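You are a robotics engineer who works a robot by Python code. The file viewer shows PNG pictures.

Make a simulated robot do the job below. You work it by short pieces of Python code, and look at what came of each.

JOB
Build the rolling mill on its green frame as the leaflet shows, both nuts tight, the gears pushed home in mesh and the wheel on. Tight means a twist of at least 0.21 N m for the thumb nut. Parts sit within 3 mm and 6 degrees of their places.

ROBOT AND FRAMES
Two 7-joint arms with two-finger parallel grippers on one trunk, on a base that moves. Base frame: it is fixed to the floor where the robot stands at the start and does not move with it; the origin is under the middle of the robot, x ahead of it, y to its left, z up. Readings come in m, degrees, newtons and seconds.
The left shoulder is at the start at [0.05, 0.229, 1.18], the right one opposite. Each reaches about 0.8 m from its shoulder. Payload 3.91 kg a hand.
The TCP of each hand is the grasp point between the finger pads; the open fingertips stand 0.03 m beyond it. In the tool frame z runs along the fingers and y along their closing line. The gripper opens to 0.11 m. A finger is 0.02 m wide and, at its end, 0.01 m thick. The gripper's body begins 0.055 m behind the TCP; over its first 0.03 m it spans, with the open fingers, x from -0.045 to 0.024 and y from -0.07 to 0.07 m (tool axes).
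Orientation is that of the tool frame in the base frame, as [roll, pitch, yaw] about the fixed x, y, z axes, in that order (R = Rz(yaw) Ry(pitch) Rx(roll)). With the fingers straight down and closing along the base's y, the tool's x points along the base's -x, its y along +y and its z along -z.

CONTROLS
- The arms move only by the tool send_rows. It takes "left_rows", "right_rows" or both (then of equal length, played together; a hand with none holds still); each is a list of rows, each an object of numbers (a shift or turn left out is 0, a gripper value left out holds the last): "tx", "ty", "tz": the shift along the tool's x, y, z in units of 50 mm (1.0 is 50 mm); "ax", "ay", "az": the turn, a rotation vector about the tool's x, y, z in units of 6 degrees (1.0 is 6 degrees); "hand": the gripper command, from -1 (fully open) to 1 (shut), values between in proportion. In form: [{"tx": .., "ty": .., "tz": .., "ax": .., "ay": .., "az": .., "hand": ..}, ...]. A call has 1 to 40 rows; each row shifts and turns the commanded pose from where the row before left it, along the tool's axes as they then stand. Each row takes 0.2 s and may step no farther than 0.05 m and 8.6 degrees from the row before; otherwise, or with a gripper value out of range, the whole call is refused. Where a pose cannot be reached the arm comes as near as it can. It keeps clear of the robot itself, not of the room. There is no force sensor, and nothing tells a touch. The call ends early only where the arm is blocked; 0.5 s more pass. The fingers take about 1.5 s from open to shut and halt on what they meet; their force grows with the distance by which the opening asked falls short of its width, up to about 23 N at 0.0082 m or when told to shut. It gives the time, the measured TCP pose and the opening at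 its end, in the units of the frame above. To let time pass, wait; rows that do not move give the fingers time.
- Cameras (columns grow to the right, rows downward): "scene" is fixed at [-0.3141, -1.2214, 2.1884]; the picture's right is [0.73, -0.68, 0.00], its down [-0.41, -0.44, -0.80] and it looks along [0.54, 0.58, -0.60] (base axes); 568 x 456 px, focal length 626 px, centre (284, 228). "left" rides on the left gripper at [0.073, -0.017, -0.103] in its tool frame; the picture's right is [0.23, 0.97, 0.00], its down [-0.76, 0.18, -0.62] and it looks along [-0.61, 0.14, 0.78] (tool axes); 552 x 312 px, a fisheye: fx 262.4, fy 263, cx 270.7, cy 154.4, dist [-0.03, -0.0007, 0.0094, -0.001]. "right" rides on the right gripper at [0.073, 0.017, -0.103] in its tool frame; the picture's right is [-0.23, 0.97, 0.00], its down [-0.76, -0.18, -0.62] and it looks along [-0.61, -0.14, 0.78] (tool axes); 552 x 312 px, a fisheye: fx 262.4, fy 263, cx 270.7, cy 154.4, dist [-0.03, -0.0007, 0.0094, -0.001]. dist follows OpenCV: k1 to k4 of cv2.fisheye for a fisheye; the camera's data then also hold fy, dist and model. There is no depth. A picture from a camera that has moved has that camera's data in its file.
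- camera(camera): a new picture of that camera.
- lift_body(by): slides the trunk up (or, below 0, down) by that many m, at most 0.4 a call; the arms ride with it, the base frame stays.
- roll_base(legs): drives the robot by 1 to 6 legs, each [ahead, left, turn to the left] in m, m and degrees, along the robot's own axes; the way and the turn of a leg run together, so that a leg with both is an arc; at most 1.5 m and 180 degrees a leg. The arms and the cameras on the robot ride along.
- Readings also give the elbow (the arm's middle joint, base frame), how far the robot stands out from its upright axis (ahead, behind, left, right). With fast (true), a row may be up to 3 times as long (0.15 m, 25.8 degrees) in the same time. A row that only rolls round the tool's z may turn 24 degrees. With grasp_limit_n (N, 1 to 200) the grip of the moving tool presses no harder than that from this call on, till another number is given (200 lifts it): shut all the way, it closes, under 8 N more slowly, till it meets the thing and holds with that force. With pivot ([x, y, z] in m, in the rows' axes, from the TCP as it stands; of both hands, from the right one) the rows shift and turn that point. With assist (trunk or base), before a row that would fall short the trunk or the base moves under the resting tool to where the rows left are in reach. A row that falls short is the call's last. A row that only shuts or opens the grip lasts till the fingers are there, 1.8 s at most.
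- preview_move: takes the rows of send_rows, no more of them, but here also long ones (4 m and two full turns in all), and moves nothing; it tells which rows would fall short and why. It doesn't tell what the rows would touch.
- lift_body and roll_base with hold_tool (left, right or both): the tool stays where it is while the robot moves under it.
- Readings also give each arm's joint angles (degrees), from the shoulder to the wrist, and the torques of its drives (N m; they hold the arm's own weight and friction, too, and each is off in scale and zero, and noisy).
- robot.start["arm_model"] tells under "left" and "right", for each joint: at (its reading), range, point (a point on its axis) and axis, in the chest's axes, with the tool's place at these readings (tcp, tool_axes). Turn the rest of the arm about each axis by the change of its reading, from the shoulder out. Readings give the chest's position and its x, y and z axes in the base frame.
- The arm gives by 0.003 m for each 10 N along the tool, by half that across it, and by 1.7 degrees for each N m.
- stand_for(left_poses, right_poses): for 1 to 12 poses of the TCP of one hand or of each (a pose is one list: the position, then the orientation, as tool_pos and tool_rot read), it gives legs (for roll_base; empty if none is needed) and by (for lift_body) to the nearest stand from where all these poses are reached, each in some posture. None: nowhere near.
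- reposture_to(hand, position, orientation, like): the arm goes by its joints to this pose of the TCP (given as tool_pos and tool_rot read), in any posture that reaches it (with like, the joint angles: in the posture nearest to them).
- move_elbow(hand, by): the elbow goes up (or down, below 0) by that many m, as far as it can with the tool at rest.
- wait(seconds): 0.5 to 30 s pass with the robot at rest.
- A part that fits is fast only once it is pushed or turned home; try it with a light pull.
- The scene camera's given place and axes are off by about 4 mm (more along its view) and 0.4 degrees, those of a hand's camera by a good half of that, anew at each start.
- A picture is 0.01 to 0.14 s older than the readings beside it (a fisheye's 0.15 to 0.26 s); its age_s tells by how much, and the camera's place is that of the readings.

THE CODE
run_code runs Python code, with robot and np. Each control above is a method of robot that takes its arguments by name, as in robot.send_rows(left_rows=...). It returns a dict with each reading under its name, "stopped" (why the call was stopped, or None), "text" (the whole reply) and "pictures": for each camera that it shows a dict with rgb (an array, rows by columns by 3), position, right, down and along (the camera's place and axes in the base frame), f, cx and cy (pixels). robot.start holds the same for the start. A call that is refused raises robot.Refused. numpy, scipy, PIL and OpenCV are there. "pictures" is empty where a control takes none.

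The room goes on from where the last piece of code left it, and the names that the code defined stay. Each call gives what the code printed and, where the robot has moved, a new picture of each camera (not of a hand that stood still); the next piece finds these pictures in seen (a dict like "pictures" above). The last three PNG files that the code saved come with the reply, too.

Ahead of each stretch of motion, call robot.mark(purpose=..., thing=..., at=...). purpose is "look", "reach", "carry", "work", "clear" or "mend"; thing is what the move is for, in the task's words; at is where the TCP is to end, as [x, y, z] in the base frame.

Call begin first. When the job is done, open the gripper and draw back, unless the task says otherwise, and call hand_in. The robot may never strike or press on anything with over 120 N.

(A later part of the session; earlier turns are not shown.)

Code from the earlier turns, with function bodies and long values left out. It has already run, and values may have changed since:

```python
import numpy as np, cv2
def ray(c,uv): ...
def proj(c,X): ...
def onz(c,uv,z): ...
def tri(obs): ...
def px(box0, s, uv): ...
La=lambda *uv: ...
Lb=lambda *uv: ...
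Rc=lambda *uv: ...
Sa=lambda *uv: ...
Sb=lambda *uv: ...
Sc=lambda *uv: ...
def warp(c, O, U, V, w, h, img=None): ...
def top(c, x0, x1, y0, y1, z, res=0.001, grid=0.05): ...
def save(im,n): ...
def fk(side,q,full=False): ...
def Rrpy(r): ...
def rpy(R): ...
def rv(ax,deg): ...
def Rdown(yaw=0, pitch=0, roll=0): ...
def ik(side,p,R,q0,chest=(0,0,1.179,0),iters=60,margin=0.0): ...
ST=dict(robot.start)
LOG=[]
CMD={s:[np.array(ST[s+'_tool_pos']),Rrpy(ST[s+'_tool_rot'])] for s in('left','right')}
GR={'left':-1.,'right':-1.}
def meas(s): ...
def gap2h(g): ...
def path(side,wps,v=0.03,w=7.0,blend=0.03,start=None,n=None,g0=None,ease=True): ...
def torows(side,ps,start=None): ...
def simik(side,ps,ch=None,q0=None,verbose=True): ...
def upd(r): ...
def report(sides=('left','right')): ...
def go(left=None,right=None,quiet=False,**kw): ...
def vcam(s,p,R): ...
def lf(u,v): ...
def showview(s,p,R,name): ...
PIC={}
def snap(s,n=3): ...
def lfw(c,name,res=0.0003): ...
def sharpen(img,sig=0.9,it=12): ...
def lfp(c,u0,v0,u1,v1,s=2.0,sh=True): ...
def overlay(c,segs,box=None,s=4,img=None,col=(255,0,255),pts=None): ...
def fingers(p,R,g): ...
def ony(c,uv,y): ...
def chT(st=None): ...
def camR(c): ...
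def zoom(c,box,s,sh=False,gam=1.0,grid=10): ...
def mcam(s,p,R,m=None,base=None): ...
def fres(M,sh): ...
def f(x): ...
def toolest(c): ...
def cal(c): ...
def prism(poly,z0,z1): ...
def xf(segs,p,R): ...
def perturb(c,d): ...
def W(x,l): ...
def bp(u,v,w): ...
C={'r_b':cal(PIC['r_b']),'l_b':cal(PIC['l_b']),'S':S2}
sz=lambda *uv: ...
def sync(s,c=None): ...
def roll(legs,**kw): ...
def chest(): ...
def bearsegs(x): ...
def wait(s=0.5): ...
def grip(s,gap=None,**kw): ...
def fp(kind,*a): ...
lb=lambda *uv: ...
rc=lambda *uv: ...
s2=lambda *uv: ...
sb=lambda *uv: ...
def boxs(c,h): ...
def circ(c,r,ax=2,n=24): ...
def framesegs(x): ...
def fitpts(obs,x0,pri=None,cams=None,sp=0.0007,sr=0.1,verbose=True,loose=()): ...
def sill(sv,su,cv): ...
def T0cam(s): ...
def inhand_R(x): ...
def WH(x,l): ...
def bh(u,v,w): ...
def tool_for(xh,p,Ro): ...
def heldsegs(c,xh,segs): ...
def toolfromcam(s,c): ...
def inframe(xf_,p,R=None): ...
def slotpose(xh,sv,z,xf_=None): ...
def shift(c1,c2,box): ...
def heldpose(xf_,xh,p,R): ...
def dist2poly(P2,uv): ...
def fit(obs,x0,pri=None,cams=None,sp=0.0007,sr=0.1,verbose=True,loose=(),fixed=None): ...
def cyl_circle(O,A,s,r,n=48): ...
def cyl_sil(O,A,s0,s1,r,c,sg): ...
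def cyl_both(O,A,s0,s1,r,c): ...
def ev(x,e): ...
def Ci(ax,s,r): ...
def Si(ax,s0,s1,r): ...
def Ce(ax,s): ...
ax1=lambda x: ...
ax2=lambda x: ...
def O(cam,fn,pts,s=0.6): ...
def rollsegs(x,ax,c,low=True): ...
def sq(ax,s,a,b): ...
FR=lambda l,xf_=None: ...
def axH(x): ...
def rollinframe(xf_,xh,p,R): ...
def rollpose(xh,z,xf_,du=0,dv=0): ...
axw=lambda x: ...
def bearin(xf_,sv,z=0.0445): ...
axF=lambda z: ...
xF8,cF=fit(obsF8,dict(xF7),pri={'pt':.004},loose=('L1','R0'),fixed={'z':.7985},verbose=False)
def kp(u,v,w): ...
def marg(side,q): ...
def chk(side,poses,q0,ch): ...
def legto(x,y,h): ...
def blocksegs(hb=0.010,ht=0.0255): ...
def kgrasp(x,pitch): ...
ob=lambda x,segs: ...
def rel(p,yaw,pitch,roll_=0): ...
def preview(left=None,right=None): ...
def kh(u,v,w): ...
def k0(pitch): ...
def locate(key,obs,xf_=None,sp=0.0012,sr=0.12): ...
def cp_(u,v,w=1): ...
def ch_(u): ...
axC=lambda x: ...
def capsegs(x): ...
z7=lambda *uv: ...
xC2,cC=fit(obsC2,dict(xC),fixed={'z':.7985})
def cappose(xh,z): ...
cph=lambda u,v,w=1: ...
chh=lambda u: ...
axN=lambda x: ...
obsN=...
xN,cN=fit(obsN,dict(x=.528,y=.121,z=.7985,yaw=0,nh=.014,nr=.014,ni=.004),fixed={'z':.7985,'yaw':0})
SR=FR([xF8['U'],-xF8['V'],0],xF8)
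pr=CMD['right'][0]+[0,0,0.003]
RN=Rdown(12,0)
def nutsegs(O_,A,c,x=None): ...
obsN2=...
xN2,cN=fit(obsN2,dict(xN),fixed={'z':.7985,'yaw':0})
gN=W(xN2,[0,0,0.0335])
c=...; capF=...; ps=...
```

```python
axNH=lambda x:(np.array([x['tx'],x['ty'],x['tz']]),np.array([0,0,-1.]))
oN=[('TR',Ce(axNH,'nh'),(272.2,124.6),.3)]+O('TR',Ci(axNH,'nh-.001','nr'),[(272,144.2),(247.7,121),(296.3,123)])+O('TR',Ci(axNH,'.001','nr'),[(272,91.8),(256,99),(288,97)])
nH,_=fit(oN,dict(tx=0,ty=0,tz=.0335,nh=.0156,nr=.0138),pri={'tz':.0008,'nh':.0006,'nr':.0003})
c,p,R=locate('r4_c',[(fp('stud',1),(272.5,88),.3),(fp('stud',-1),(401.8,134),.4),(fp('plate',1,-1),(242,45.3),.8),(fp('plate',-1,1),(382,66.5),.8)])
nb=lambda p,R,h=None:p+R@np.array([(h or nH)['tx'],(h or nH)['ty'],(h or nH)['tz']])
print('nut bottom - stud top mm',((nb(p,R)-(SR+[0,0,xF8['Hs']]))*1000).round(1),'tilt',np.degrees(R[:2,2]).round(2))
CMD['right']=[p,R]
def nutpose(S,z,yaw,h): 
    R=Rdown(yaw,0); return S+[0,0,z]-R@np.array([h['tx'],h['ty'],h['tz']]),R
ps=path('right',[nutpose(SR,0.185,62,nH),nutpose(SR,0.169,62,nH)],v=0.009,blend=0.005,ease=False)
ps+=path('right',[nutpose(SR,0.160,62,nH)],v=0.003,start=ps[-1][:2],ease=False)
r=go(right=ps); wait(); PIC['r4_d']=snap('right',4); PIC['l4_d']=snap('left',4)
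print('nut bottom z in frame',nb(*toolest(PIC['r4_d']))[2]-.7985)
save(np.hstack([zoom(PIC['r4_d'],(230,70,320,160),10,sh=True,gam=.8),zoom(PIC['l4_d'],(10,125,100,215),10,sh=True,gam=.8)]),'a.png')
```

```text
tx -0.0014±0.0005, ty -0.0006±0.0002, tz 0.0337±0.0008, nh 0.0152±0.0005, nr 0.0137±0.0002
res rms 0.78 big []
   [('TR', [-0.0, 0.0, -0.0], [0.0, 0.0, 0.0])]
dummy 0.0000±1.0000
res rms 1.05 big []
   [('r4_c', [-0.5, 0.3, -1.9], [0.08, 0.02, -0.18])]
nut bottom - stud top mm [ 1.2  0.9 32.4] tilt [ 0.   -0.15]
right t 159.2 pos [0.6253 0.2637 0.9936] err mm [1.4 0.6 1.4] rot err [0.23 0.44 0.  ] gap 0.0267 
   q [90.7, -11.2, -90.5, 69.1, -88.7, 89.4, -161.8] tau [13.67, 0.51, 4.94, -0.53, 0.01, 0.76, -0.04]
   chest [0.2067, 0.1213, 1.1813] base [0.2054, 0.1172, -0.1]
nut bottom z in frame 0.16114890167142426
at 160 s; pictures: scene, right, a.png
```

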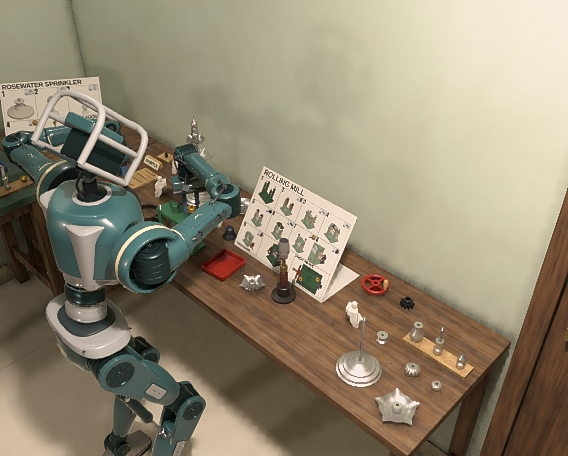

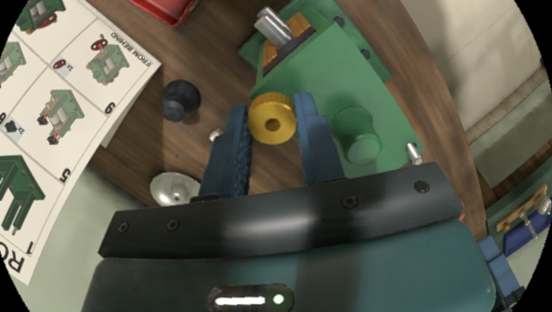

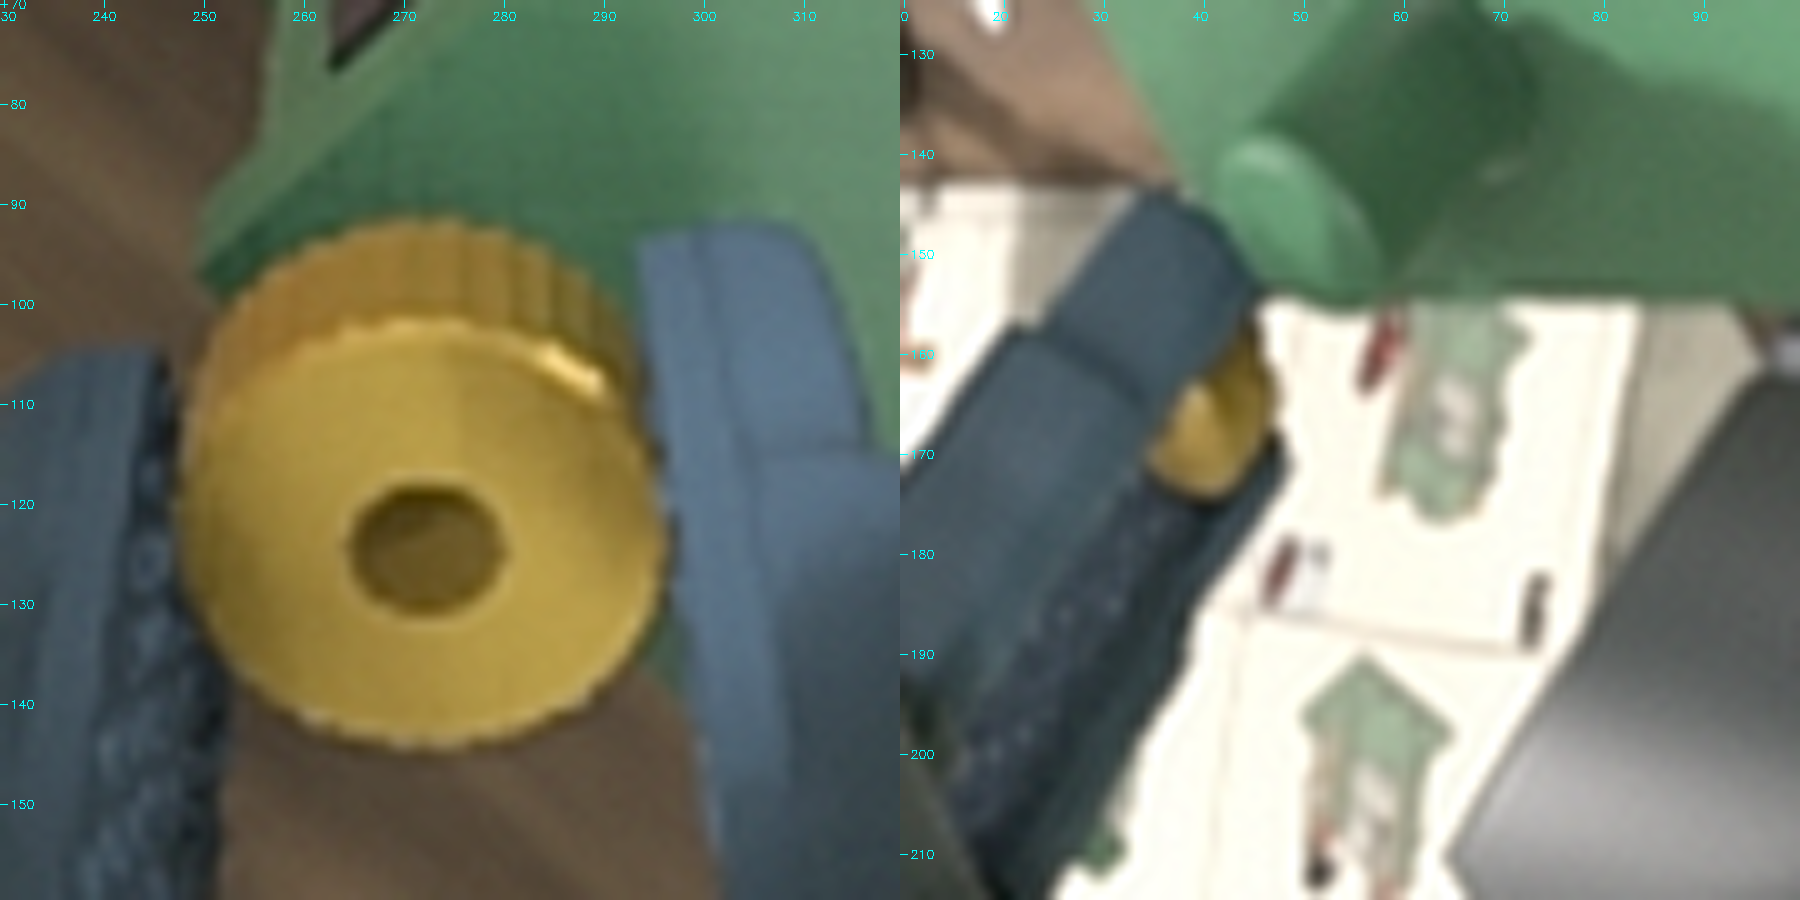

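```python
def taus(s,n=1):
    return np.array(ST[s+'_joint torques'])
def latforce(s,dt5,dt6,lever=0.03):
    q=ST[s+'_joint angles']; p,R,pts,axs=fk(s,q,True); P_=p+R@np.array([0,0,lever]); Rc_=chT()[1]
    J=np.cross(axs,P_-pts)[4:6,:2]; F=-np.linalg.solve(J,[dt5,dt6]); return (Rc_[:2,:2]@F).round(1)
print([ (l['t'],l['right_joint torques']) for l in LOG[-4:]])
print('force on nut',latforce('right',0.08,0.85))
C['r4_d']=cal(PIC['r4_d']); c=C['r4_d']
save(np.hstack([zoom(c,(230,0,440,180),4,sh=True,gam=.8),overlay(c,framesegs(xF8)+capF,(230,0,440,180),4)]),'a.png')
save(np.hstack([zoom(c,(395,130,440,175),14,sh=True,gam=.8),zoom(c,(232,30,277,75),14,sh=True,gam=.8),zoom(c,(365,60,410,105),14,sh=True,gam=.8)]),'b.png')
```

```text
[(156.9, [14.29, 1.71, 5.87, -0.42, -0.07, -0.14, 0.11]), (157.4, [14.58, 0.27, 5.73, -1.14, -0.15, -0.07, -0.01]), (159.2, [13.67, 0.51, 4.94, -0.53, 0.01, 0.76, -0.04]), (159.7, [14.43, 1.08, 5.32, -0.38, 0.09, 0.8, 0.03])]
force on nut [1.  3.7]
at 160 s; pictures: a.png, b.png
```

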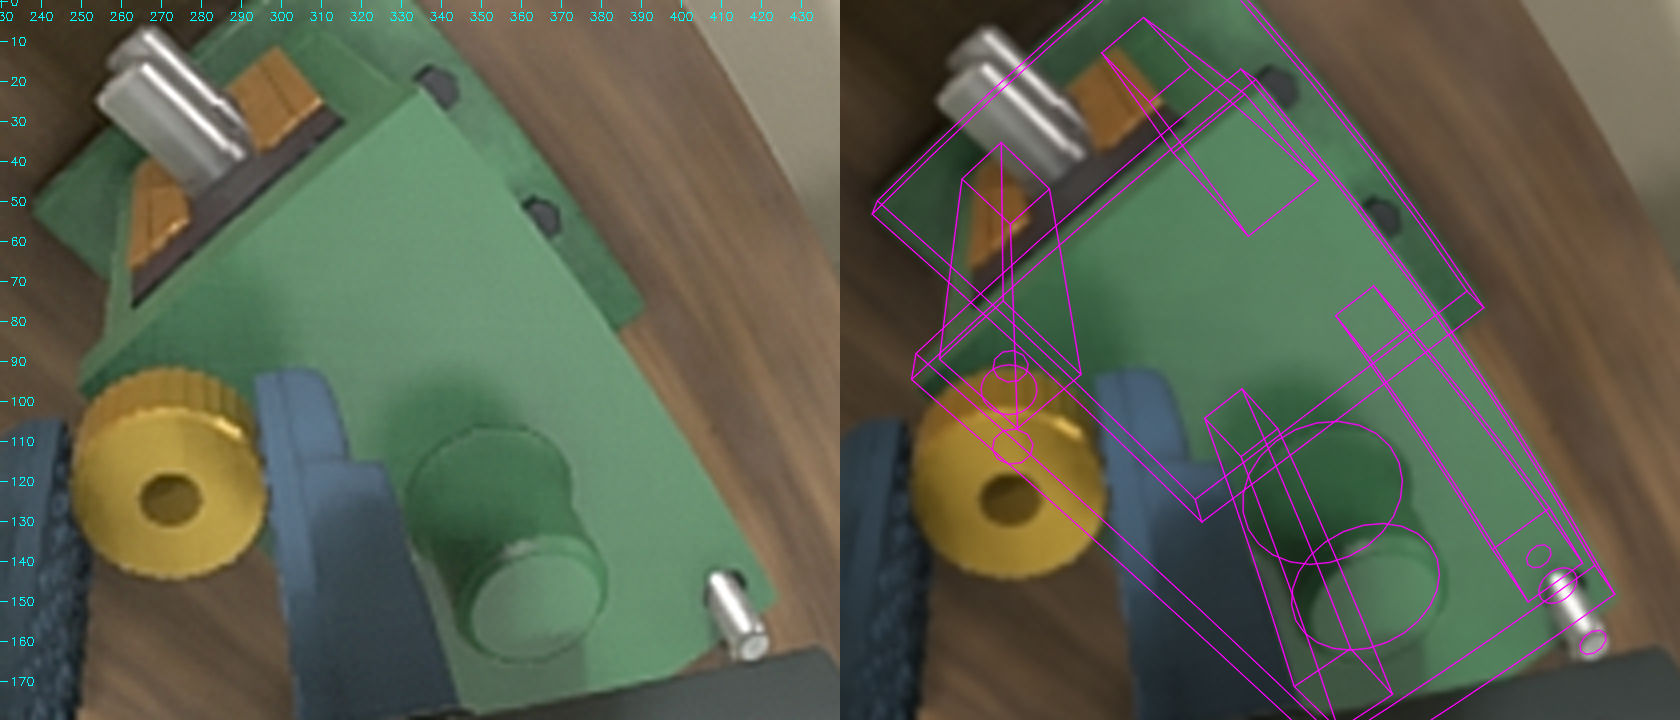

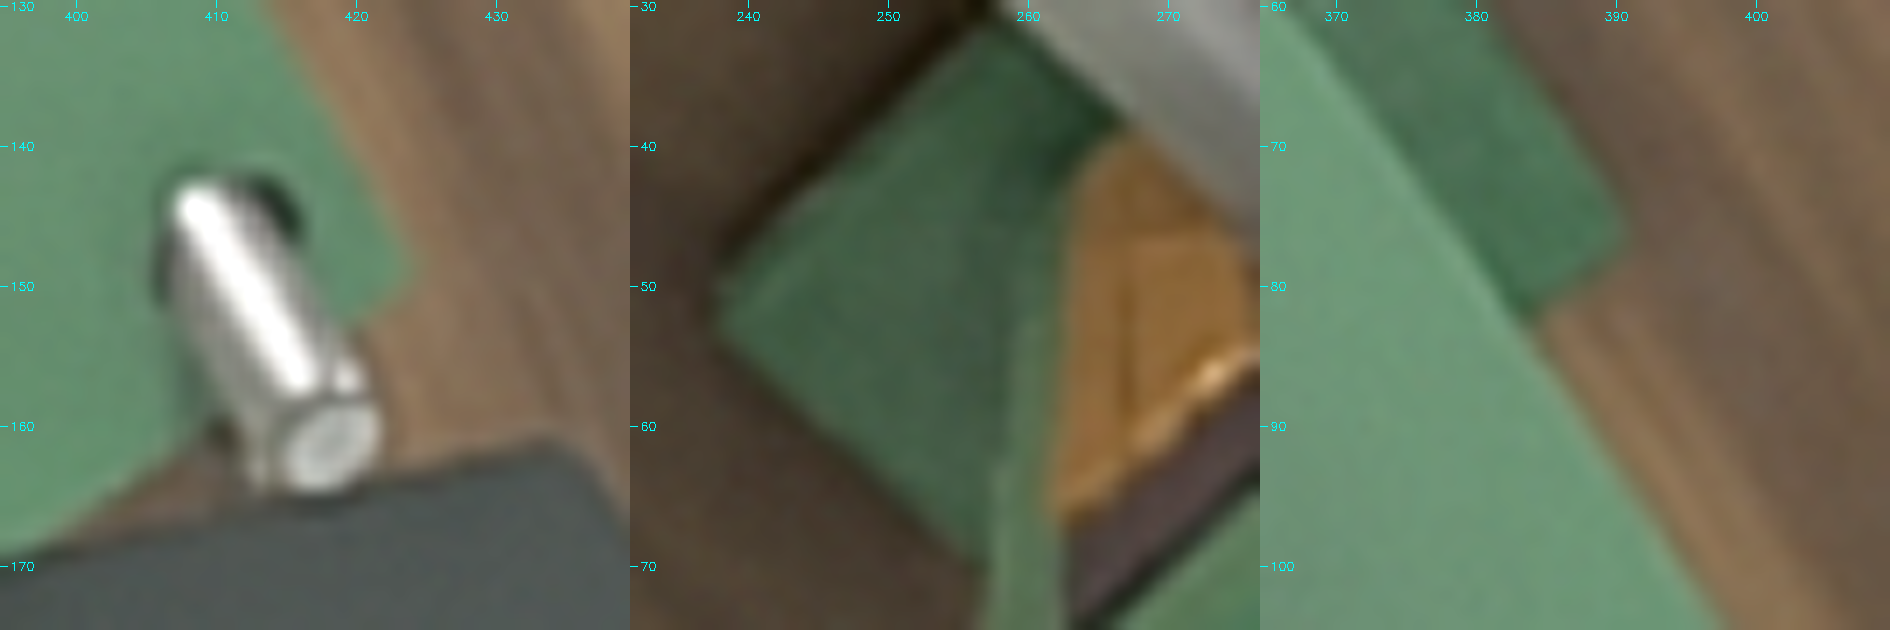

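```python
robot.mark(purpose='work',thing='screw the first thumb nut down',at=[round(SR[0],4),round(SR[1],4),0.979])
z0=meas('right')[0][2]
r=go(right=path('right',[(CMD['right'][0]+[0.0003,0.0008,-0.003],None)],n=3)); print('moved',round((meas('right')[0][2]-z0)*1000,1),'F',latforce('right',taus('right')[4]+.05,taus('right')[5]+.08))
```

```text
right t 160.6 pos [0.6263 0.2637 0.9893] err mm [ 2.1 -0.2  0.1] rot err [0.23 0.44 0.  ] gap 0.0267 
   q [90.5, -11.3, -90.7, 69.1, -88.9, 89.2, -161.7] tau [13.43, 0.38, 5.37, 0.3, 0.12, 0.64, 0.01]
   chest [0.2065, 0.1212, 1.1813] base [0.2053, 0.1172, -0.1]
moved -4.2 F [1.3 3.1]
at 161 s; pictures: scene
```

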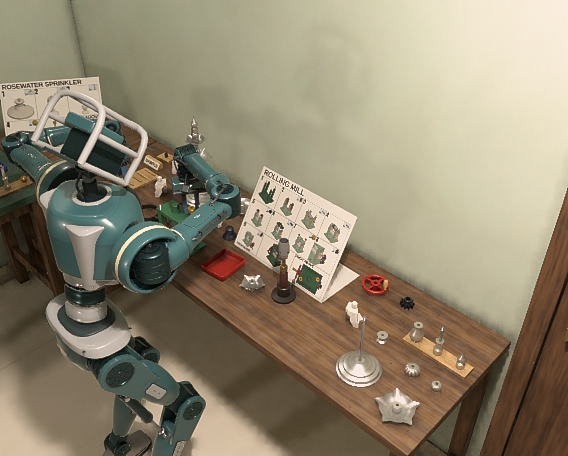

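```python
import inspect
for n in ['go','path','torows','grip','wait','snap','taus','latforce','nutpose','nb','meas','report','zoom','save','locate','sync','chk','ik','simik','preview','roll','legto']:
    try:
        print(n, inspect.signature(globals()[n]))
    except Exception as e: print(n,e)
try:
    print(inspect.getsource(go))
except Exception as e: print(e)
report(['right','left'])
print(CMD['right'][0], rpy(CMD['right'][1]))
print(ST.keys())
c=snap('right','r4_a'); c2=snap('left','l4_a'); c3=snap('scene','s4_a')
print(type(c))
```

```text
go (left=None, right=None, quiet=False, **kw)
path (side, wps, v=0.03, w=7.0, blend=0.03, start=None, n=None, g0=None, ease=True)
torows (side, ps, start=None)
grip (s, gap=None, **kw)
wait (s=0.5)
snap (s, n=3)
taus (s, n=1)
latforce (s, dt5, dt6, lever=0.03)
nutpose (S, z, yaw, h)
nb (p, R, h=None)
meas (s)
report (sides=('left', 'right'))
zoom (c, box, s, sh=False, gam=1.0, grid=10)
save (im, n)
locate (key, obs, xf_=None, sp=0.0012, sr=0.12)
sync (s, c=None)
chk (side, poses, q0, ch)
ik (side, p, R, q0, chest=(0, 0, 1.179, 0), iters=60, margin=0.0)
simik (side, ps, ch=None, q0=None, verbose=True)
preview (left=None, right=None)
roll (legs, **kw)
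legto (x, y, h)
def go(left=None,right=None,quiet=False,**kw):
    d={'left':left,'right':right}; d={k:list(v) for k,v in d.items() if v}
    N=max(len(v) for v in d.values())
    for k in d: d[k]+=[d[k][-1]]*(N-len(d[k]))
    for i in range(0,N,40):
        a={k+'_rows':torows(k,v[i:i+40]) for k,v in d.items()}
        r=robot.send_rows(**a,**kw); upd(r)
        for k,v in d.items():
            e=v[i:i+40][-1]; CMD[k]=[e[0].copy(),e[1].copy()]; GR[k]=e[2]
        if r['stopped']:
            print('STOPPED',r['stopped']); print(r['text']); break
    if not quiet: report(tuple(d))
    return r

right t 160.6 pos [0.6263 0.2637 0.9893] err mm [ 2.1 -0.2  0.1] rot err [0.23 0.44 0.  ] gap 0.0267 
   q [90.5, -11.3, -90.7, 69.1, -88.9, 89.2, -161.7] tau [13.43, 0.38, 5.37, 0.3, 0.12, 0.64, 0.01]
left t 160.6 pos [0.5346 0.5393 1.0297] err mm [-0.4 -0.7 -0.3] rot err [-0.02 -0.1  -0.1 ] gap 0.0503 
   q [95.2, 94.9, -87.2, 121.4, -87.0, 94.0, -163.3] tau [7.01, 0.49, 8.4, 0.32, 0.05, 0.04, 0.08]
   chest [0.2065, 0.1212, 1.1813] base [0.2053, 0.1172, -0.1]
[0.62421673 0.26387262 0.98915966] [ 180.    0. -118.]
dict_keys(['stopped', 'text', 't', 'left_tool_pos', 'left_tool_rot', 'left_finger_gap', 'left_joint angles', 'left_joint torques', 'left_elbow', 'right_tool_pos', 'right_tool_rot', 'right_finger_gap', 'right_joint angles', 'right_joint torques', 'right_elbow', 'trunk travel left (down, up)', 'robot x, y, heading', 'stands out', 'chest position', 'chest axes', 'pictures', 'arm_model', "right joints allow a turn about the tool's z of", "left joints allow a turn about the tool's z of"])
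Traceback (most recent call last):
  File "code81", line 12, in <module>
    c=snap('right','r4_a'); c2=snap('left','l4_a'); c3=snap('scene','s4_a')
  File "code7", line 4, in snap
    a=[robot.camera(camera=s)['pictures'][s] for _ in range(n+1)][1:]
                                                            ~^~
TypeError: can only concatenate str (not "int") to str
at 161 s; pictures: none, as the robot has not moved
```

```python
PIC['r4_a']=snap('right'); PIC['l4_a']=snap('left'); PIC['s4_a']=snap('scene')
save(zoom(PIC['r4_a'],(0,0,552,312),3),'a.png'); save(zoom(PIC['l4_a'],(0,0,552,312),3),'b.png'); save(zoom(PIC['s4_a'],(0,0,568,456),3),'c.png')
```

```text
at 161 s; pictures: a.png, b.png, c.png
```

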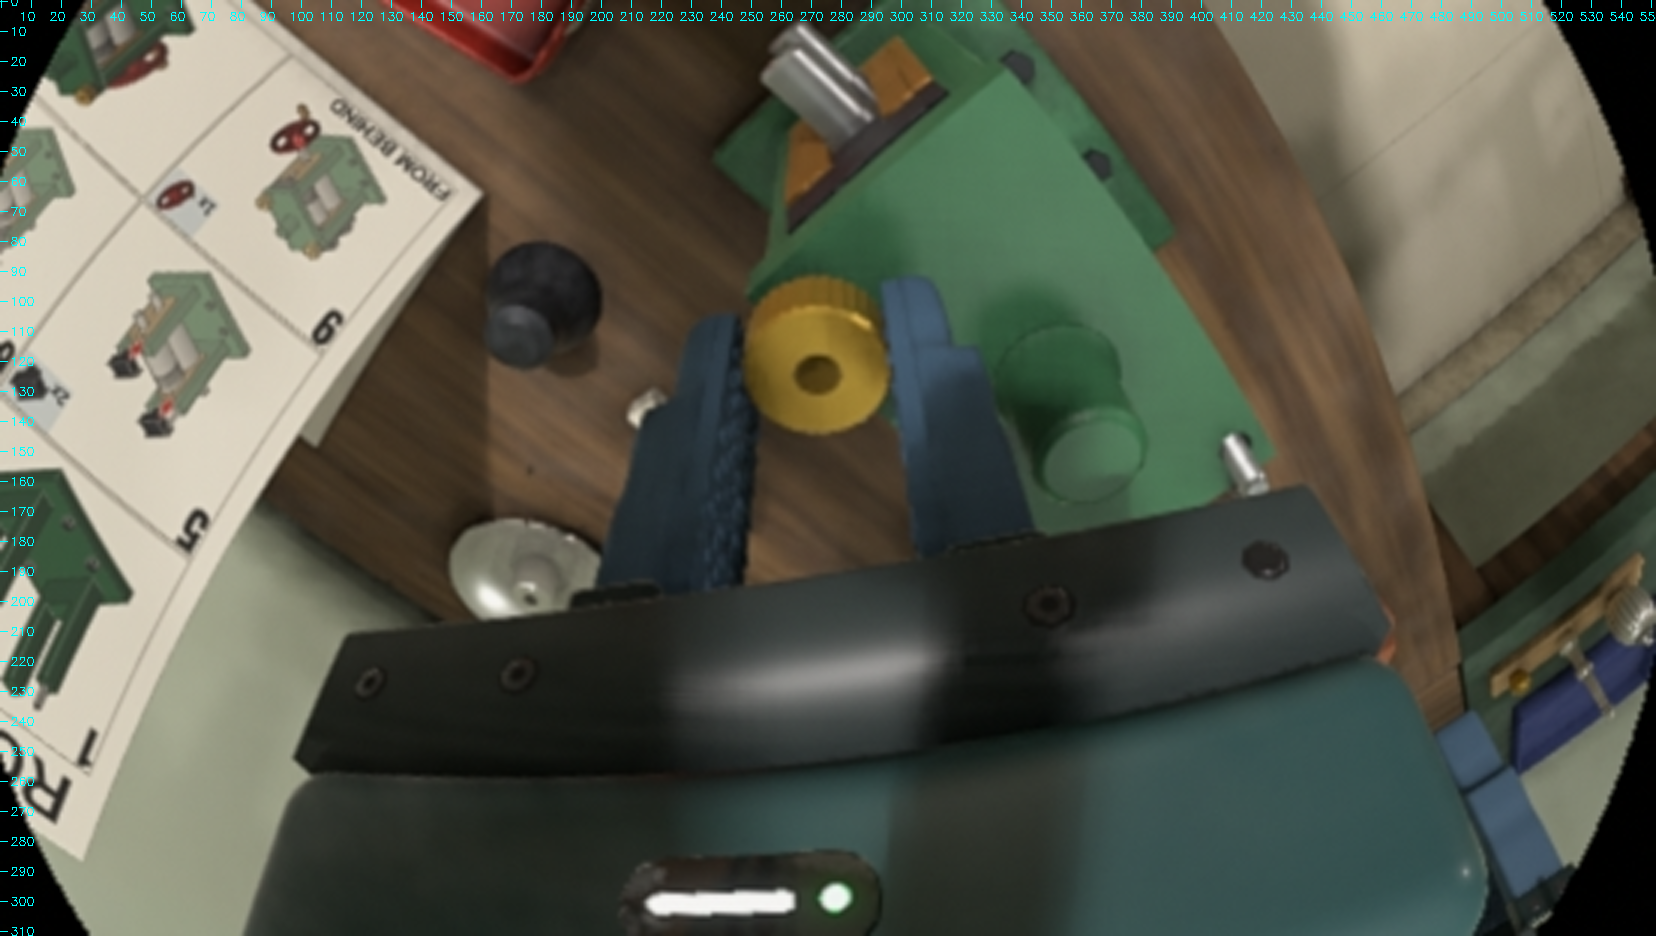

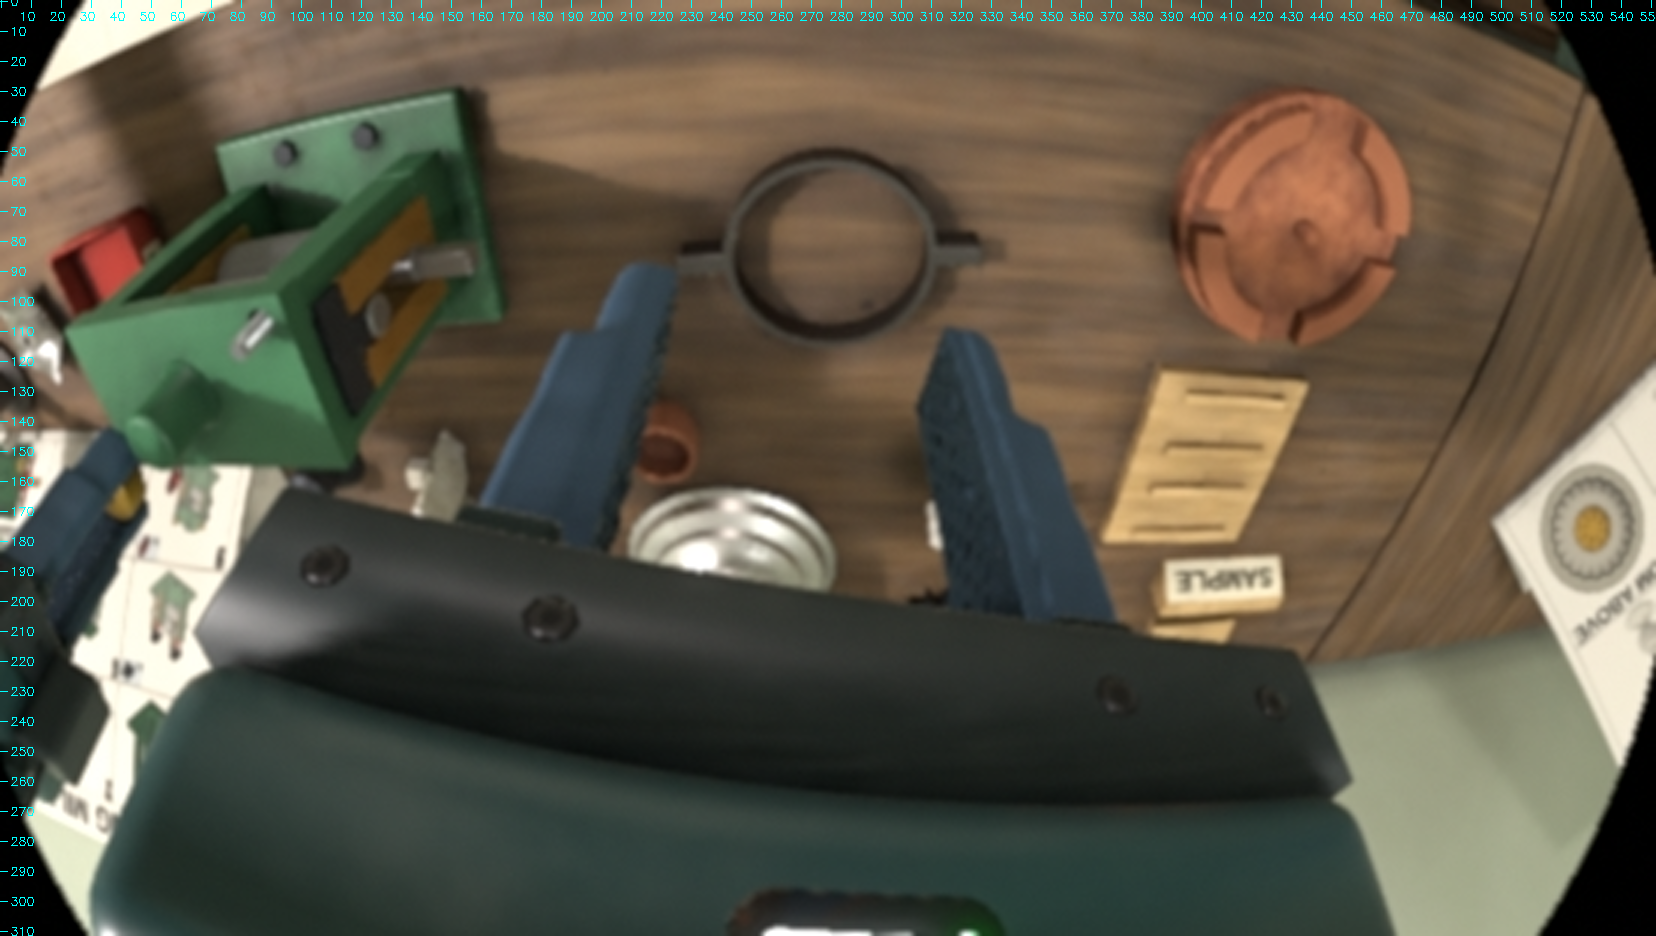

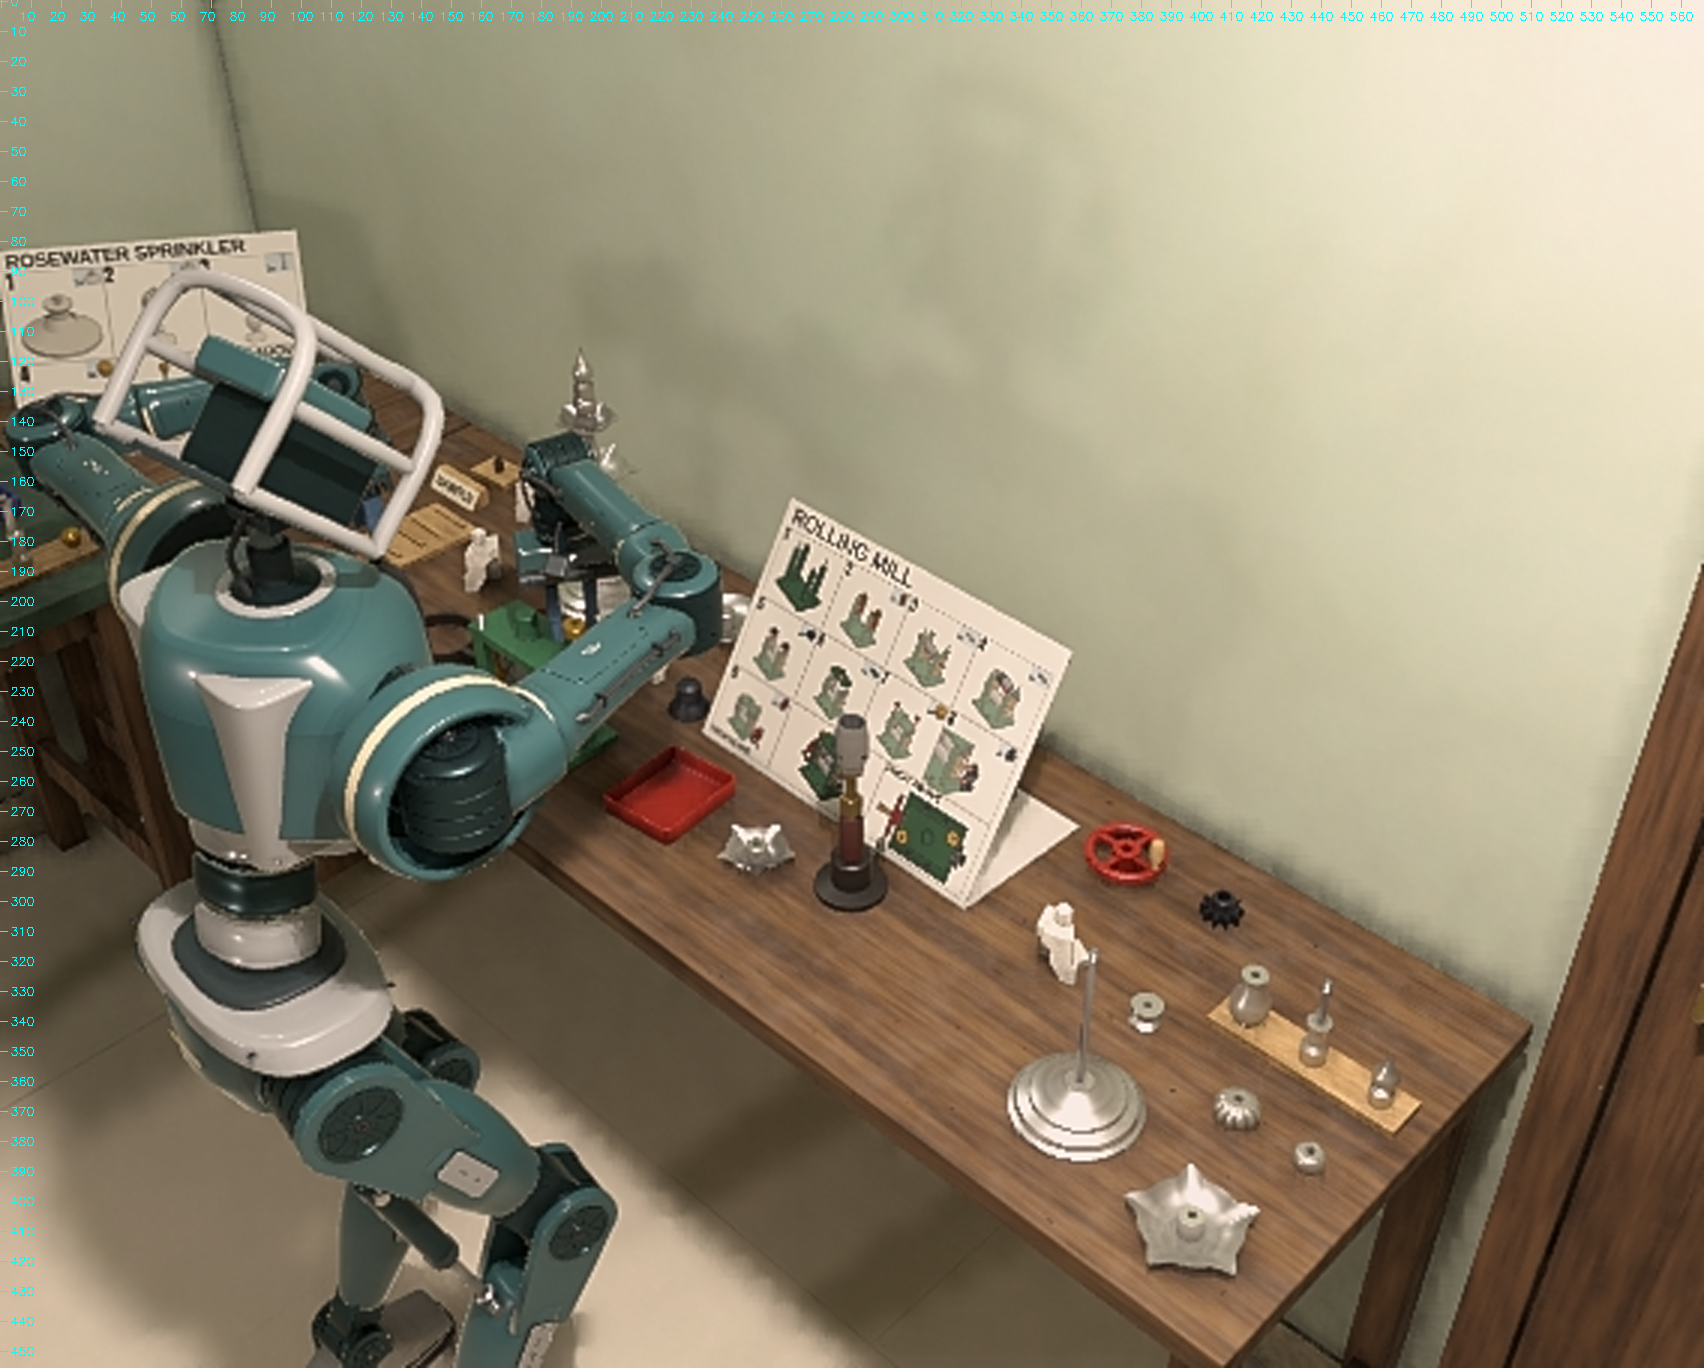

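```python
robot.mark(purpose='work',thing='screw the first thumb nut down',at=[0.625,0.264,0.979])
p,R=CMD['right']
go(right=path('right',[(p+[0.0003,0.0007,-0.003],R)],n=3,ease=False))
t=taus('right'); print(latforce('right',t[4]+0.1,t[5]+0.1))
print(ST["right joints allow a turn about the tool's z of"])
print('nut bottom',nb(*meas('right'))-[0,0,0.7985])
```

```text
right t 161.4 pos [0.626  0.2643 0.9865] err mm [ 1.5 -0.3  0.3] rot err [0.14 0.26 0.  ] gap 0.0268 
   q [90.2, -11.6, -91.0, 68.6, -89.1, 89.0, -161.9] tau [15.4, 0.15, 5.57, -0.58, 0.08, 0.28, 0.04]
   chest [0.2066, 0.1211, 1.1813] base [0.2053, 0.1172, -0.1]
[1.1 1.6]
[330.0, -10.0]
nut bottom [0.62700503 0.26530803 0.15433771]
at 161 s; pictures: scene, right
```

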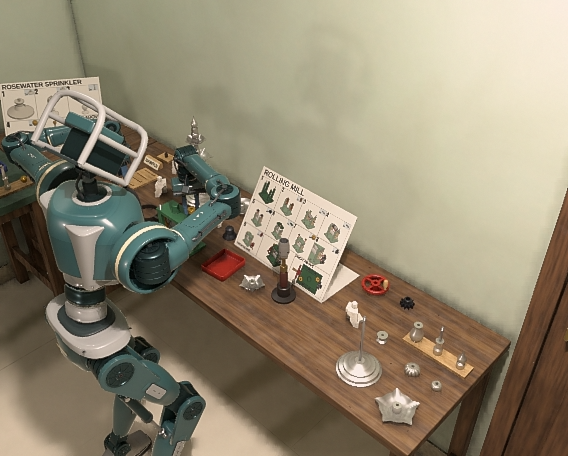

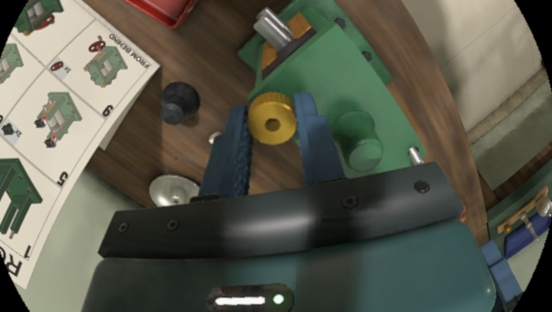

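```python
p,R=CMD['right']
go(right=path('right',[(p+[0.0001,0.0002,-0.003],R)],n=3,ease=False))
t=taus('right'); print(latforce('right',t[4]+0.1,t[5]+0.1))
print('nut bottom',nb(*meas('right'))-[0,0,0.7985])
PIC['r4_b']=snap('right')
save(np.hstack([zoom(PIC['r4_a'],(220,50,340,170),7),zoom(PIC['r4_b'],(220,50,340,170),7)]),'a.png')
```

```text
right t 162.1 pos [0.626  0.2642 0.9865] err mm [ 1.4 -0.6  3.3] rot err [0.23 0.22 0.  ] gap 0.0267 
   q [90.1, -11.6, -91.1, 68.5, -89.2, 89.0, -162.0] tau [11.22, -0.7, 4.07, -0.05, -0.1, -0.19, 0.04]
   chest [0.2054, 0.119, 1.1799] base [0.2053, 0.1172, -0.1]
[-0.1 -0.4]
nut bottom [0.62703261 0.26525991 0.15434014]
at 162 s; pictures: scene, a.png
```

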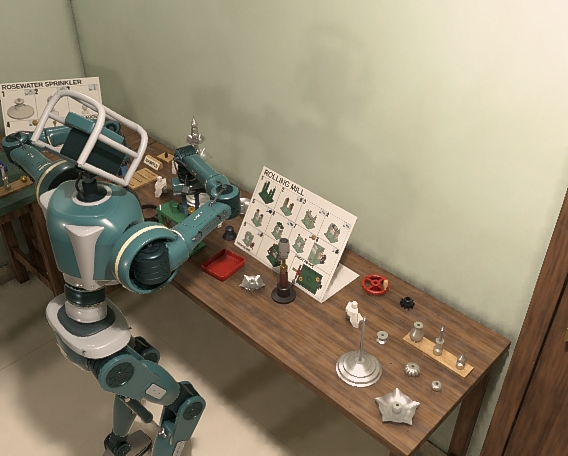

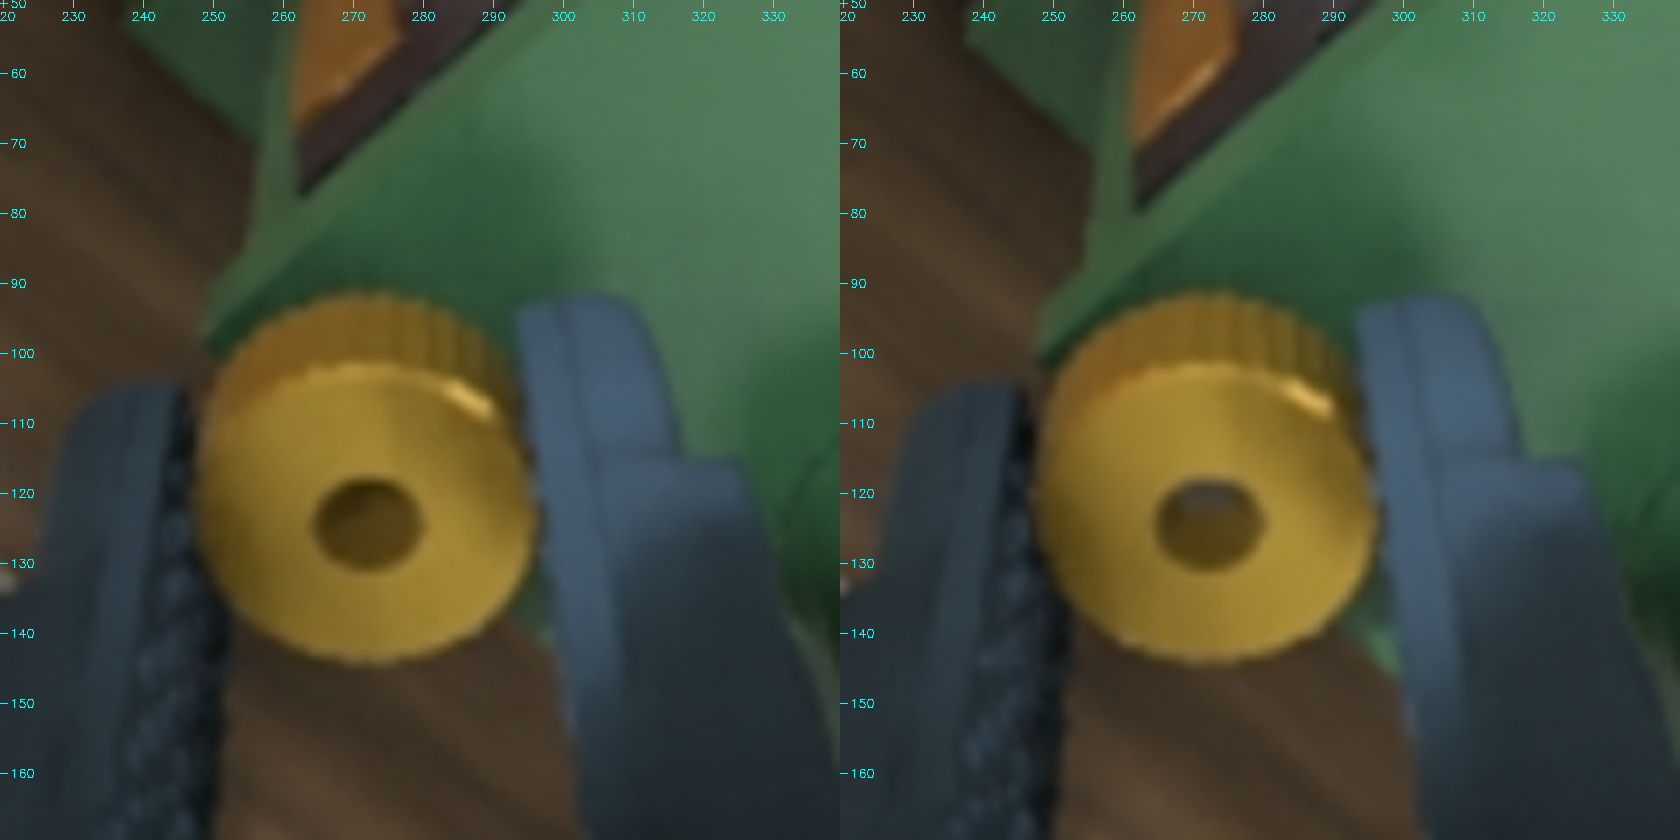

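```python
def twist(s,deg,dz=0.,step=16.,off=(0,0),gap=None,ease=True):
    p,R=CMD[s]; o=np.array([off[0],off[1],0]); c=p+R@o
    N=int(np.ceil(abs(deg)/step+(1 if ease else 0))); vv=np.ones(N)
    if ease and N>2: vv[0]=vv[-1]=0.5
    f=np.cumsum(vv)/vv.sum(); h=GR[s] if gap is None else (1.0 if gap=='shut' else gap2h(gap))
    out=[]
    for x in f:
        R1=R@rv([0,0,1],deg*x); out.append((c-R1@o+R[:,2]*dz*x,R1,h))
    return out
ps=twist('right',160,0.0005,16,(-0.0008,0))
print(torows('right',ps)[2])
try:
    r=robot.send_rows if False else None
    preview(right=ps)
except Exception as e: print(e)
```

```text
{'tx': -0.0006198128649871421, 'ty': 0.004410197693072317, 'tz': 0.00099999999999989, 'ax': 0.0, 'ay': 0.0, 'az': 2.6666666666666665, 'hand': 1.0}
every row is in reach
at 162 s; pictures: scene
```

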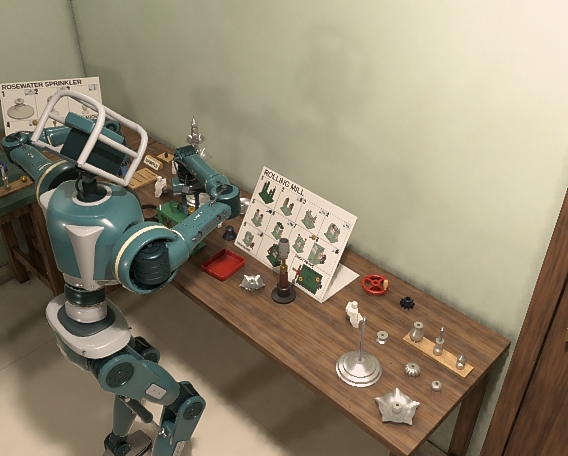

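```python
try:
    go(right=ps)
except robot.Refused as e:
    print('refused',e); go(right=ps,fast=True)
t=taus('right'); print(latforce('right',t[4]+0.1,t[5]+0.1))
print('nut bottom',nb(*meas('right'))-[0,0,0.7985])
```

```text
right t 164.8 pos [0.6247 0.2624 0.9859] err mm [-0.4 -3.9  3.2] rot err [-0.25  0.34 -0.2 ] gap 0.0267 
   q [90.9, -11.7, -92.3, 68.5, -87.9, 88.4, -1.9] tau [12.81, -1.8, 5.95, -0.31, -0.32, -2.42, 0.1]
   chest [0.2052, 0.1194, 1.1818] base [0.2053, 0.1172, -0.1]
[ -2.8 -10.2]
nut bottom [0.62372184 0.26098699 0.15375148]
at 165 s; pictures: scene, right
```

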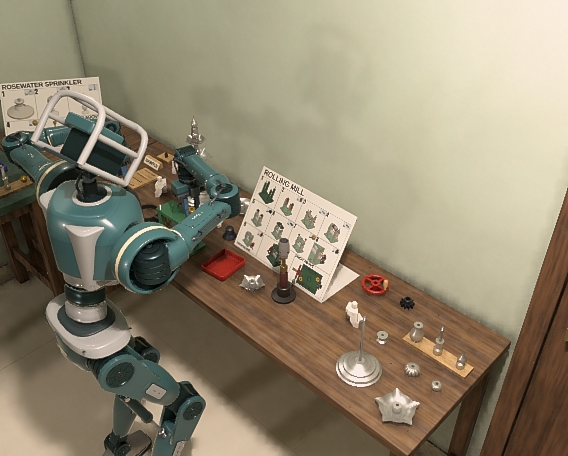

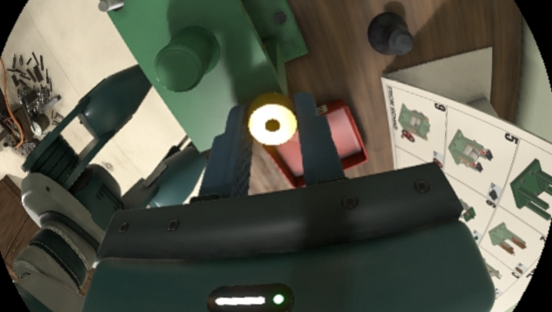

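```python
def twist2(s,A,off,deg,dz=0.,step=16.,gap=None,ease=True,nb_=2,start=None,z1=None):
    # turn about the vertical axis A (commanded xy); first nb_ rows blend onto it
    p,R=CMD[s] if start is None else start[:2]; o=np.array([off[0],off[1],0])
    N=int(np.ceil(abs(deg)/step+(1 if ease else 0))); vv=np.ones(N)
    if ease and N>2: vv[0]=vv[-1]=0.5
    f=np.cumsum(vv)/vv.sum(); h=(GR[s] if start is None else start[2]) if gap is None else (1.0 if gap=='shut' else gap2h(gap))
    e0=p[:2]-(np.array(A)-(R@o)[:2]); out=[]
    if z1 is not None: dz=p[2]-z1
    for k,x in enumerate(f):
        R1=R@rv([0,0,1],deg*x); xy=np.array(A)-(R1@o)[:2]+e0*max(0,1-(k+1)/nb_)
        out.append((np.array([xy[0],xy[1],p[2]-dz*x]),R1,h))
    return out
A1=np.array([0.6243,0.2643]); o1=(0.0006,0)
go(right=twist2('right',A1,o1,166,0.0,18))
t=taus('right'); print(latforce('right',t[4]+0.1,t[5]+0.1))
print(ST["right joints allow a turn about the tool's z of"])
```

```text
right t 167.3 pos [0.6245 0.264  0.9847] err mm [ 0.3 -0.9  2. ] rot err [ 0.4   0.04 -0.2 ] gap 0.0267 
   q [92.7, -11.6, -94.6, 69.1, -85.5, 85.9, 164.5] tau [13.31, -0.47, 5.01, -1.25, 0.07, 0.16, 0.08]
   chest [0.2065, 0.12, 1.1798] base [0.2054, 0.1172, -0.1]
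[1. 1.]
[10.0, -330.0]
at 167 s; pictures: scene, right
```

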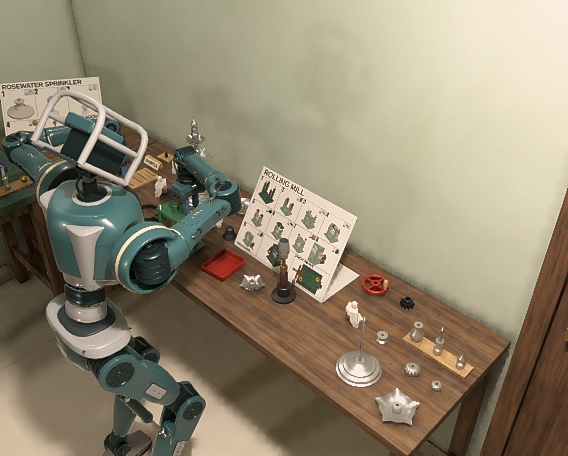

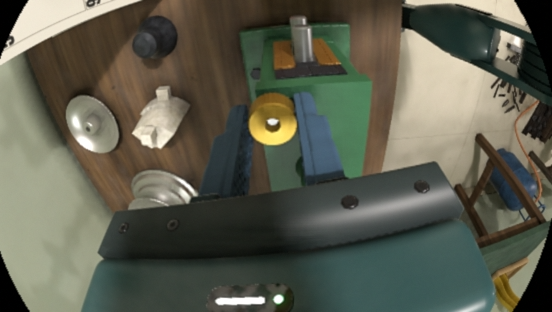

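```python
def stroke(s,A,back,fwd,zgrip,dz,step=20,gap=0.036):
    p,R=CMD[s]; a=[(p,R,gap2h(gap))]
    b=twist2(s,A,(0,0),-back,step=23.5,start=a[-1],z1=zgrip)
    c=[(b[-1][0],b[-1][1],1.0)]
    d=twist2(s,A,(0,0),fwd,dz,step=step,start=c[-1]) if fwd else []
    return a+b+c+d
A1=np.array([0.6245,0.2644])
ps=stroke('right',A1,326,326,0.9842,0.002); print(len(ps))
go(right=ps)
t=taus('right'); print(latforce('right',t[4]+0.1,t[5]+0.1))
PIC['r4_c']=snap('right'); PIC['l4_c']=snap('left')
save(np.hstack([zoom(PIC['r4_c'],(220,50,340,170),7),zoom(PIC['l4_c'],(0,100,120,220),7)]),'a.png')
```

```text
35
right t 175.7 pos [0.625  0.2638 0.9844] err mm [ 0.5 -0.6  2.2] rot err [ 0.19  0.12 -0.4 ] gap 0.0268 
   q [91.5, -11.5, -93.9, 69.2, -87.2, 86.4, 164.8] tau [14.44, 0.74, 5.5, -0.34, 0.01, -0.23, 0.09]
   chest [0.2053, 0.1199, 1.1849] base [0.2054, 0.1172, -0.1]
[ 0.4 -0.7]
at 176 s; pictures: scene, a.png
```

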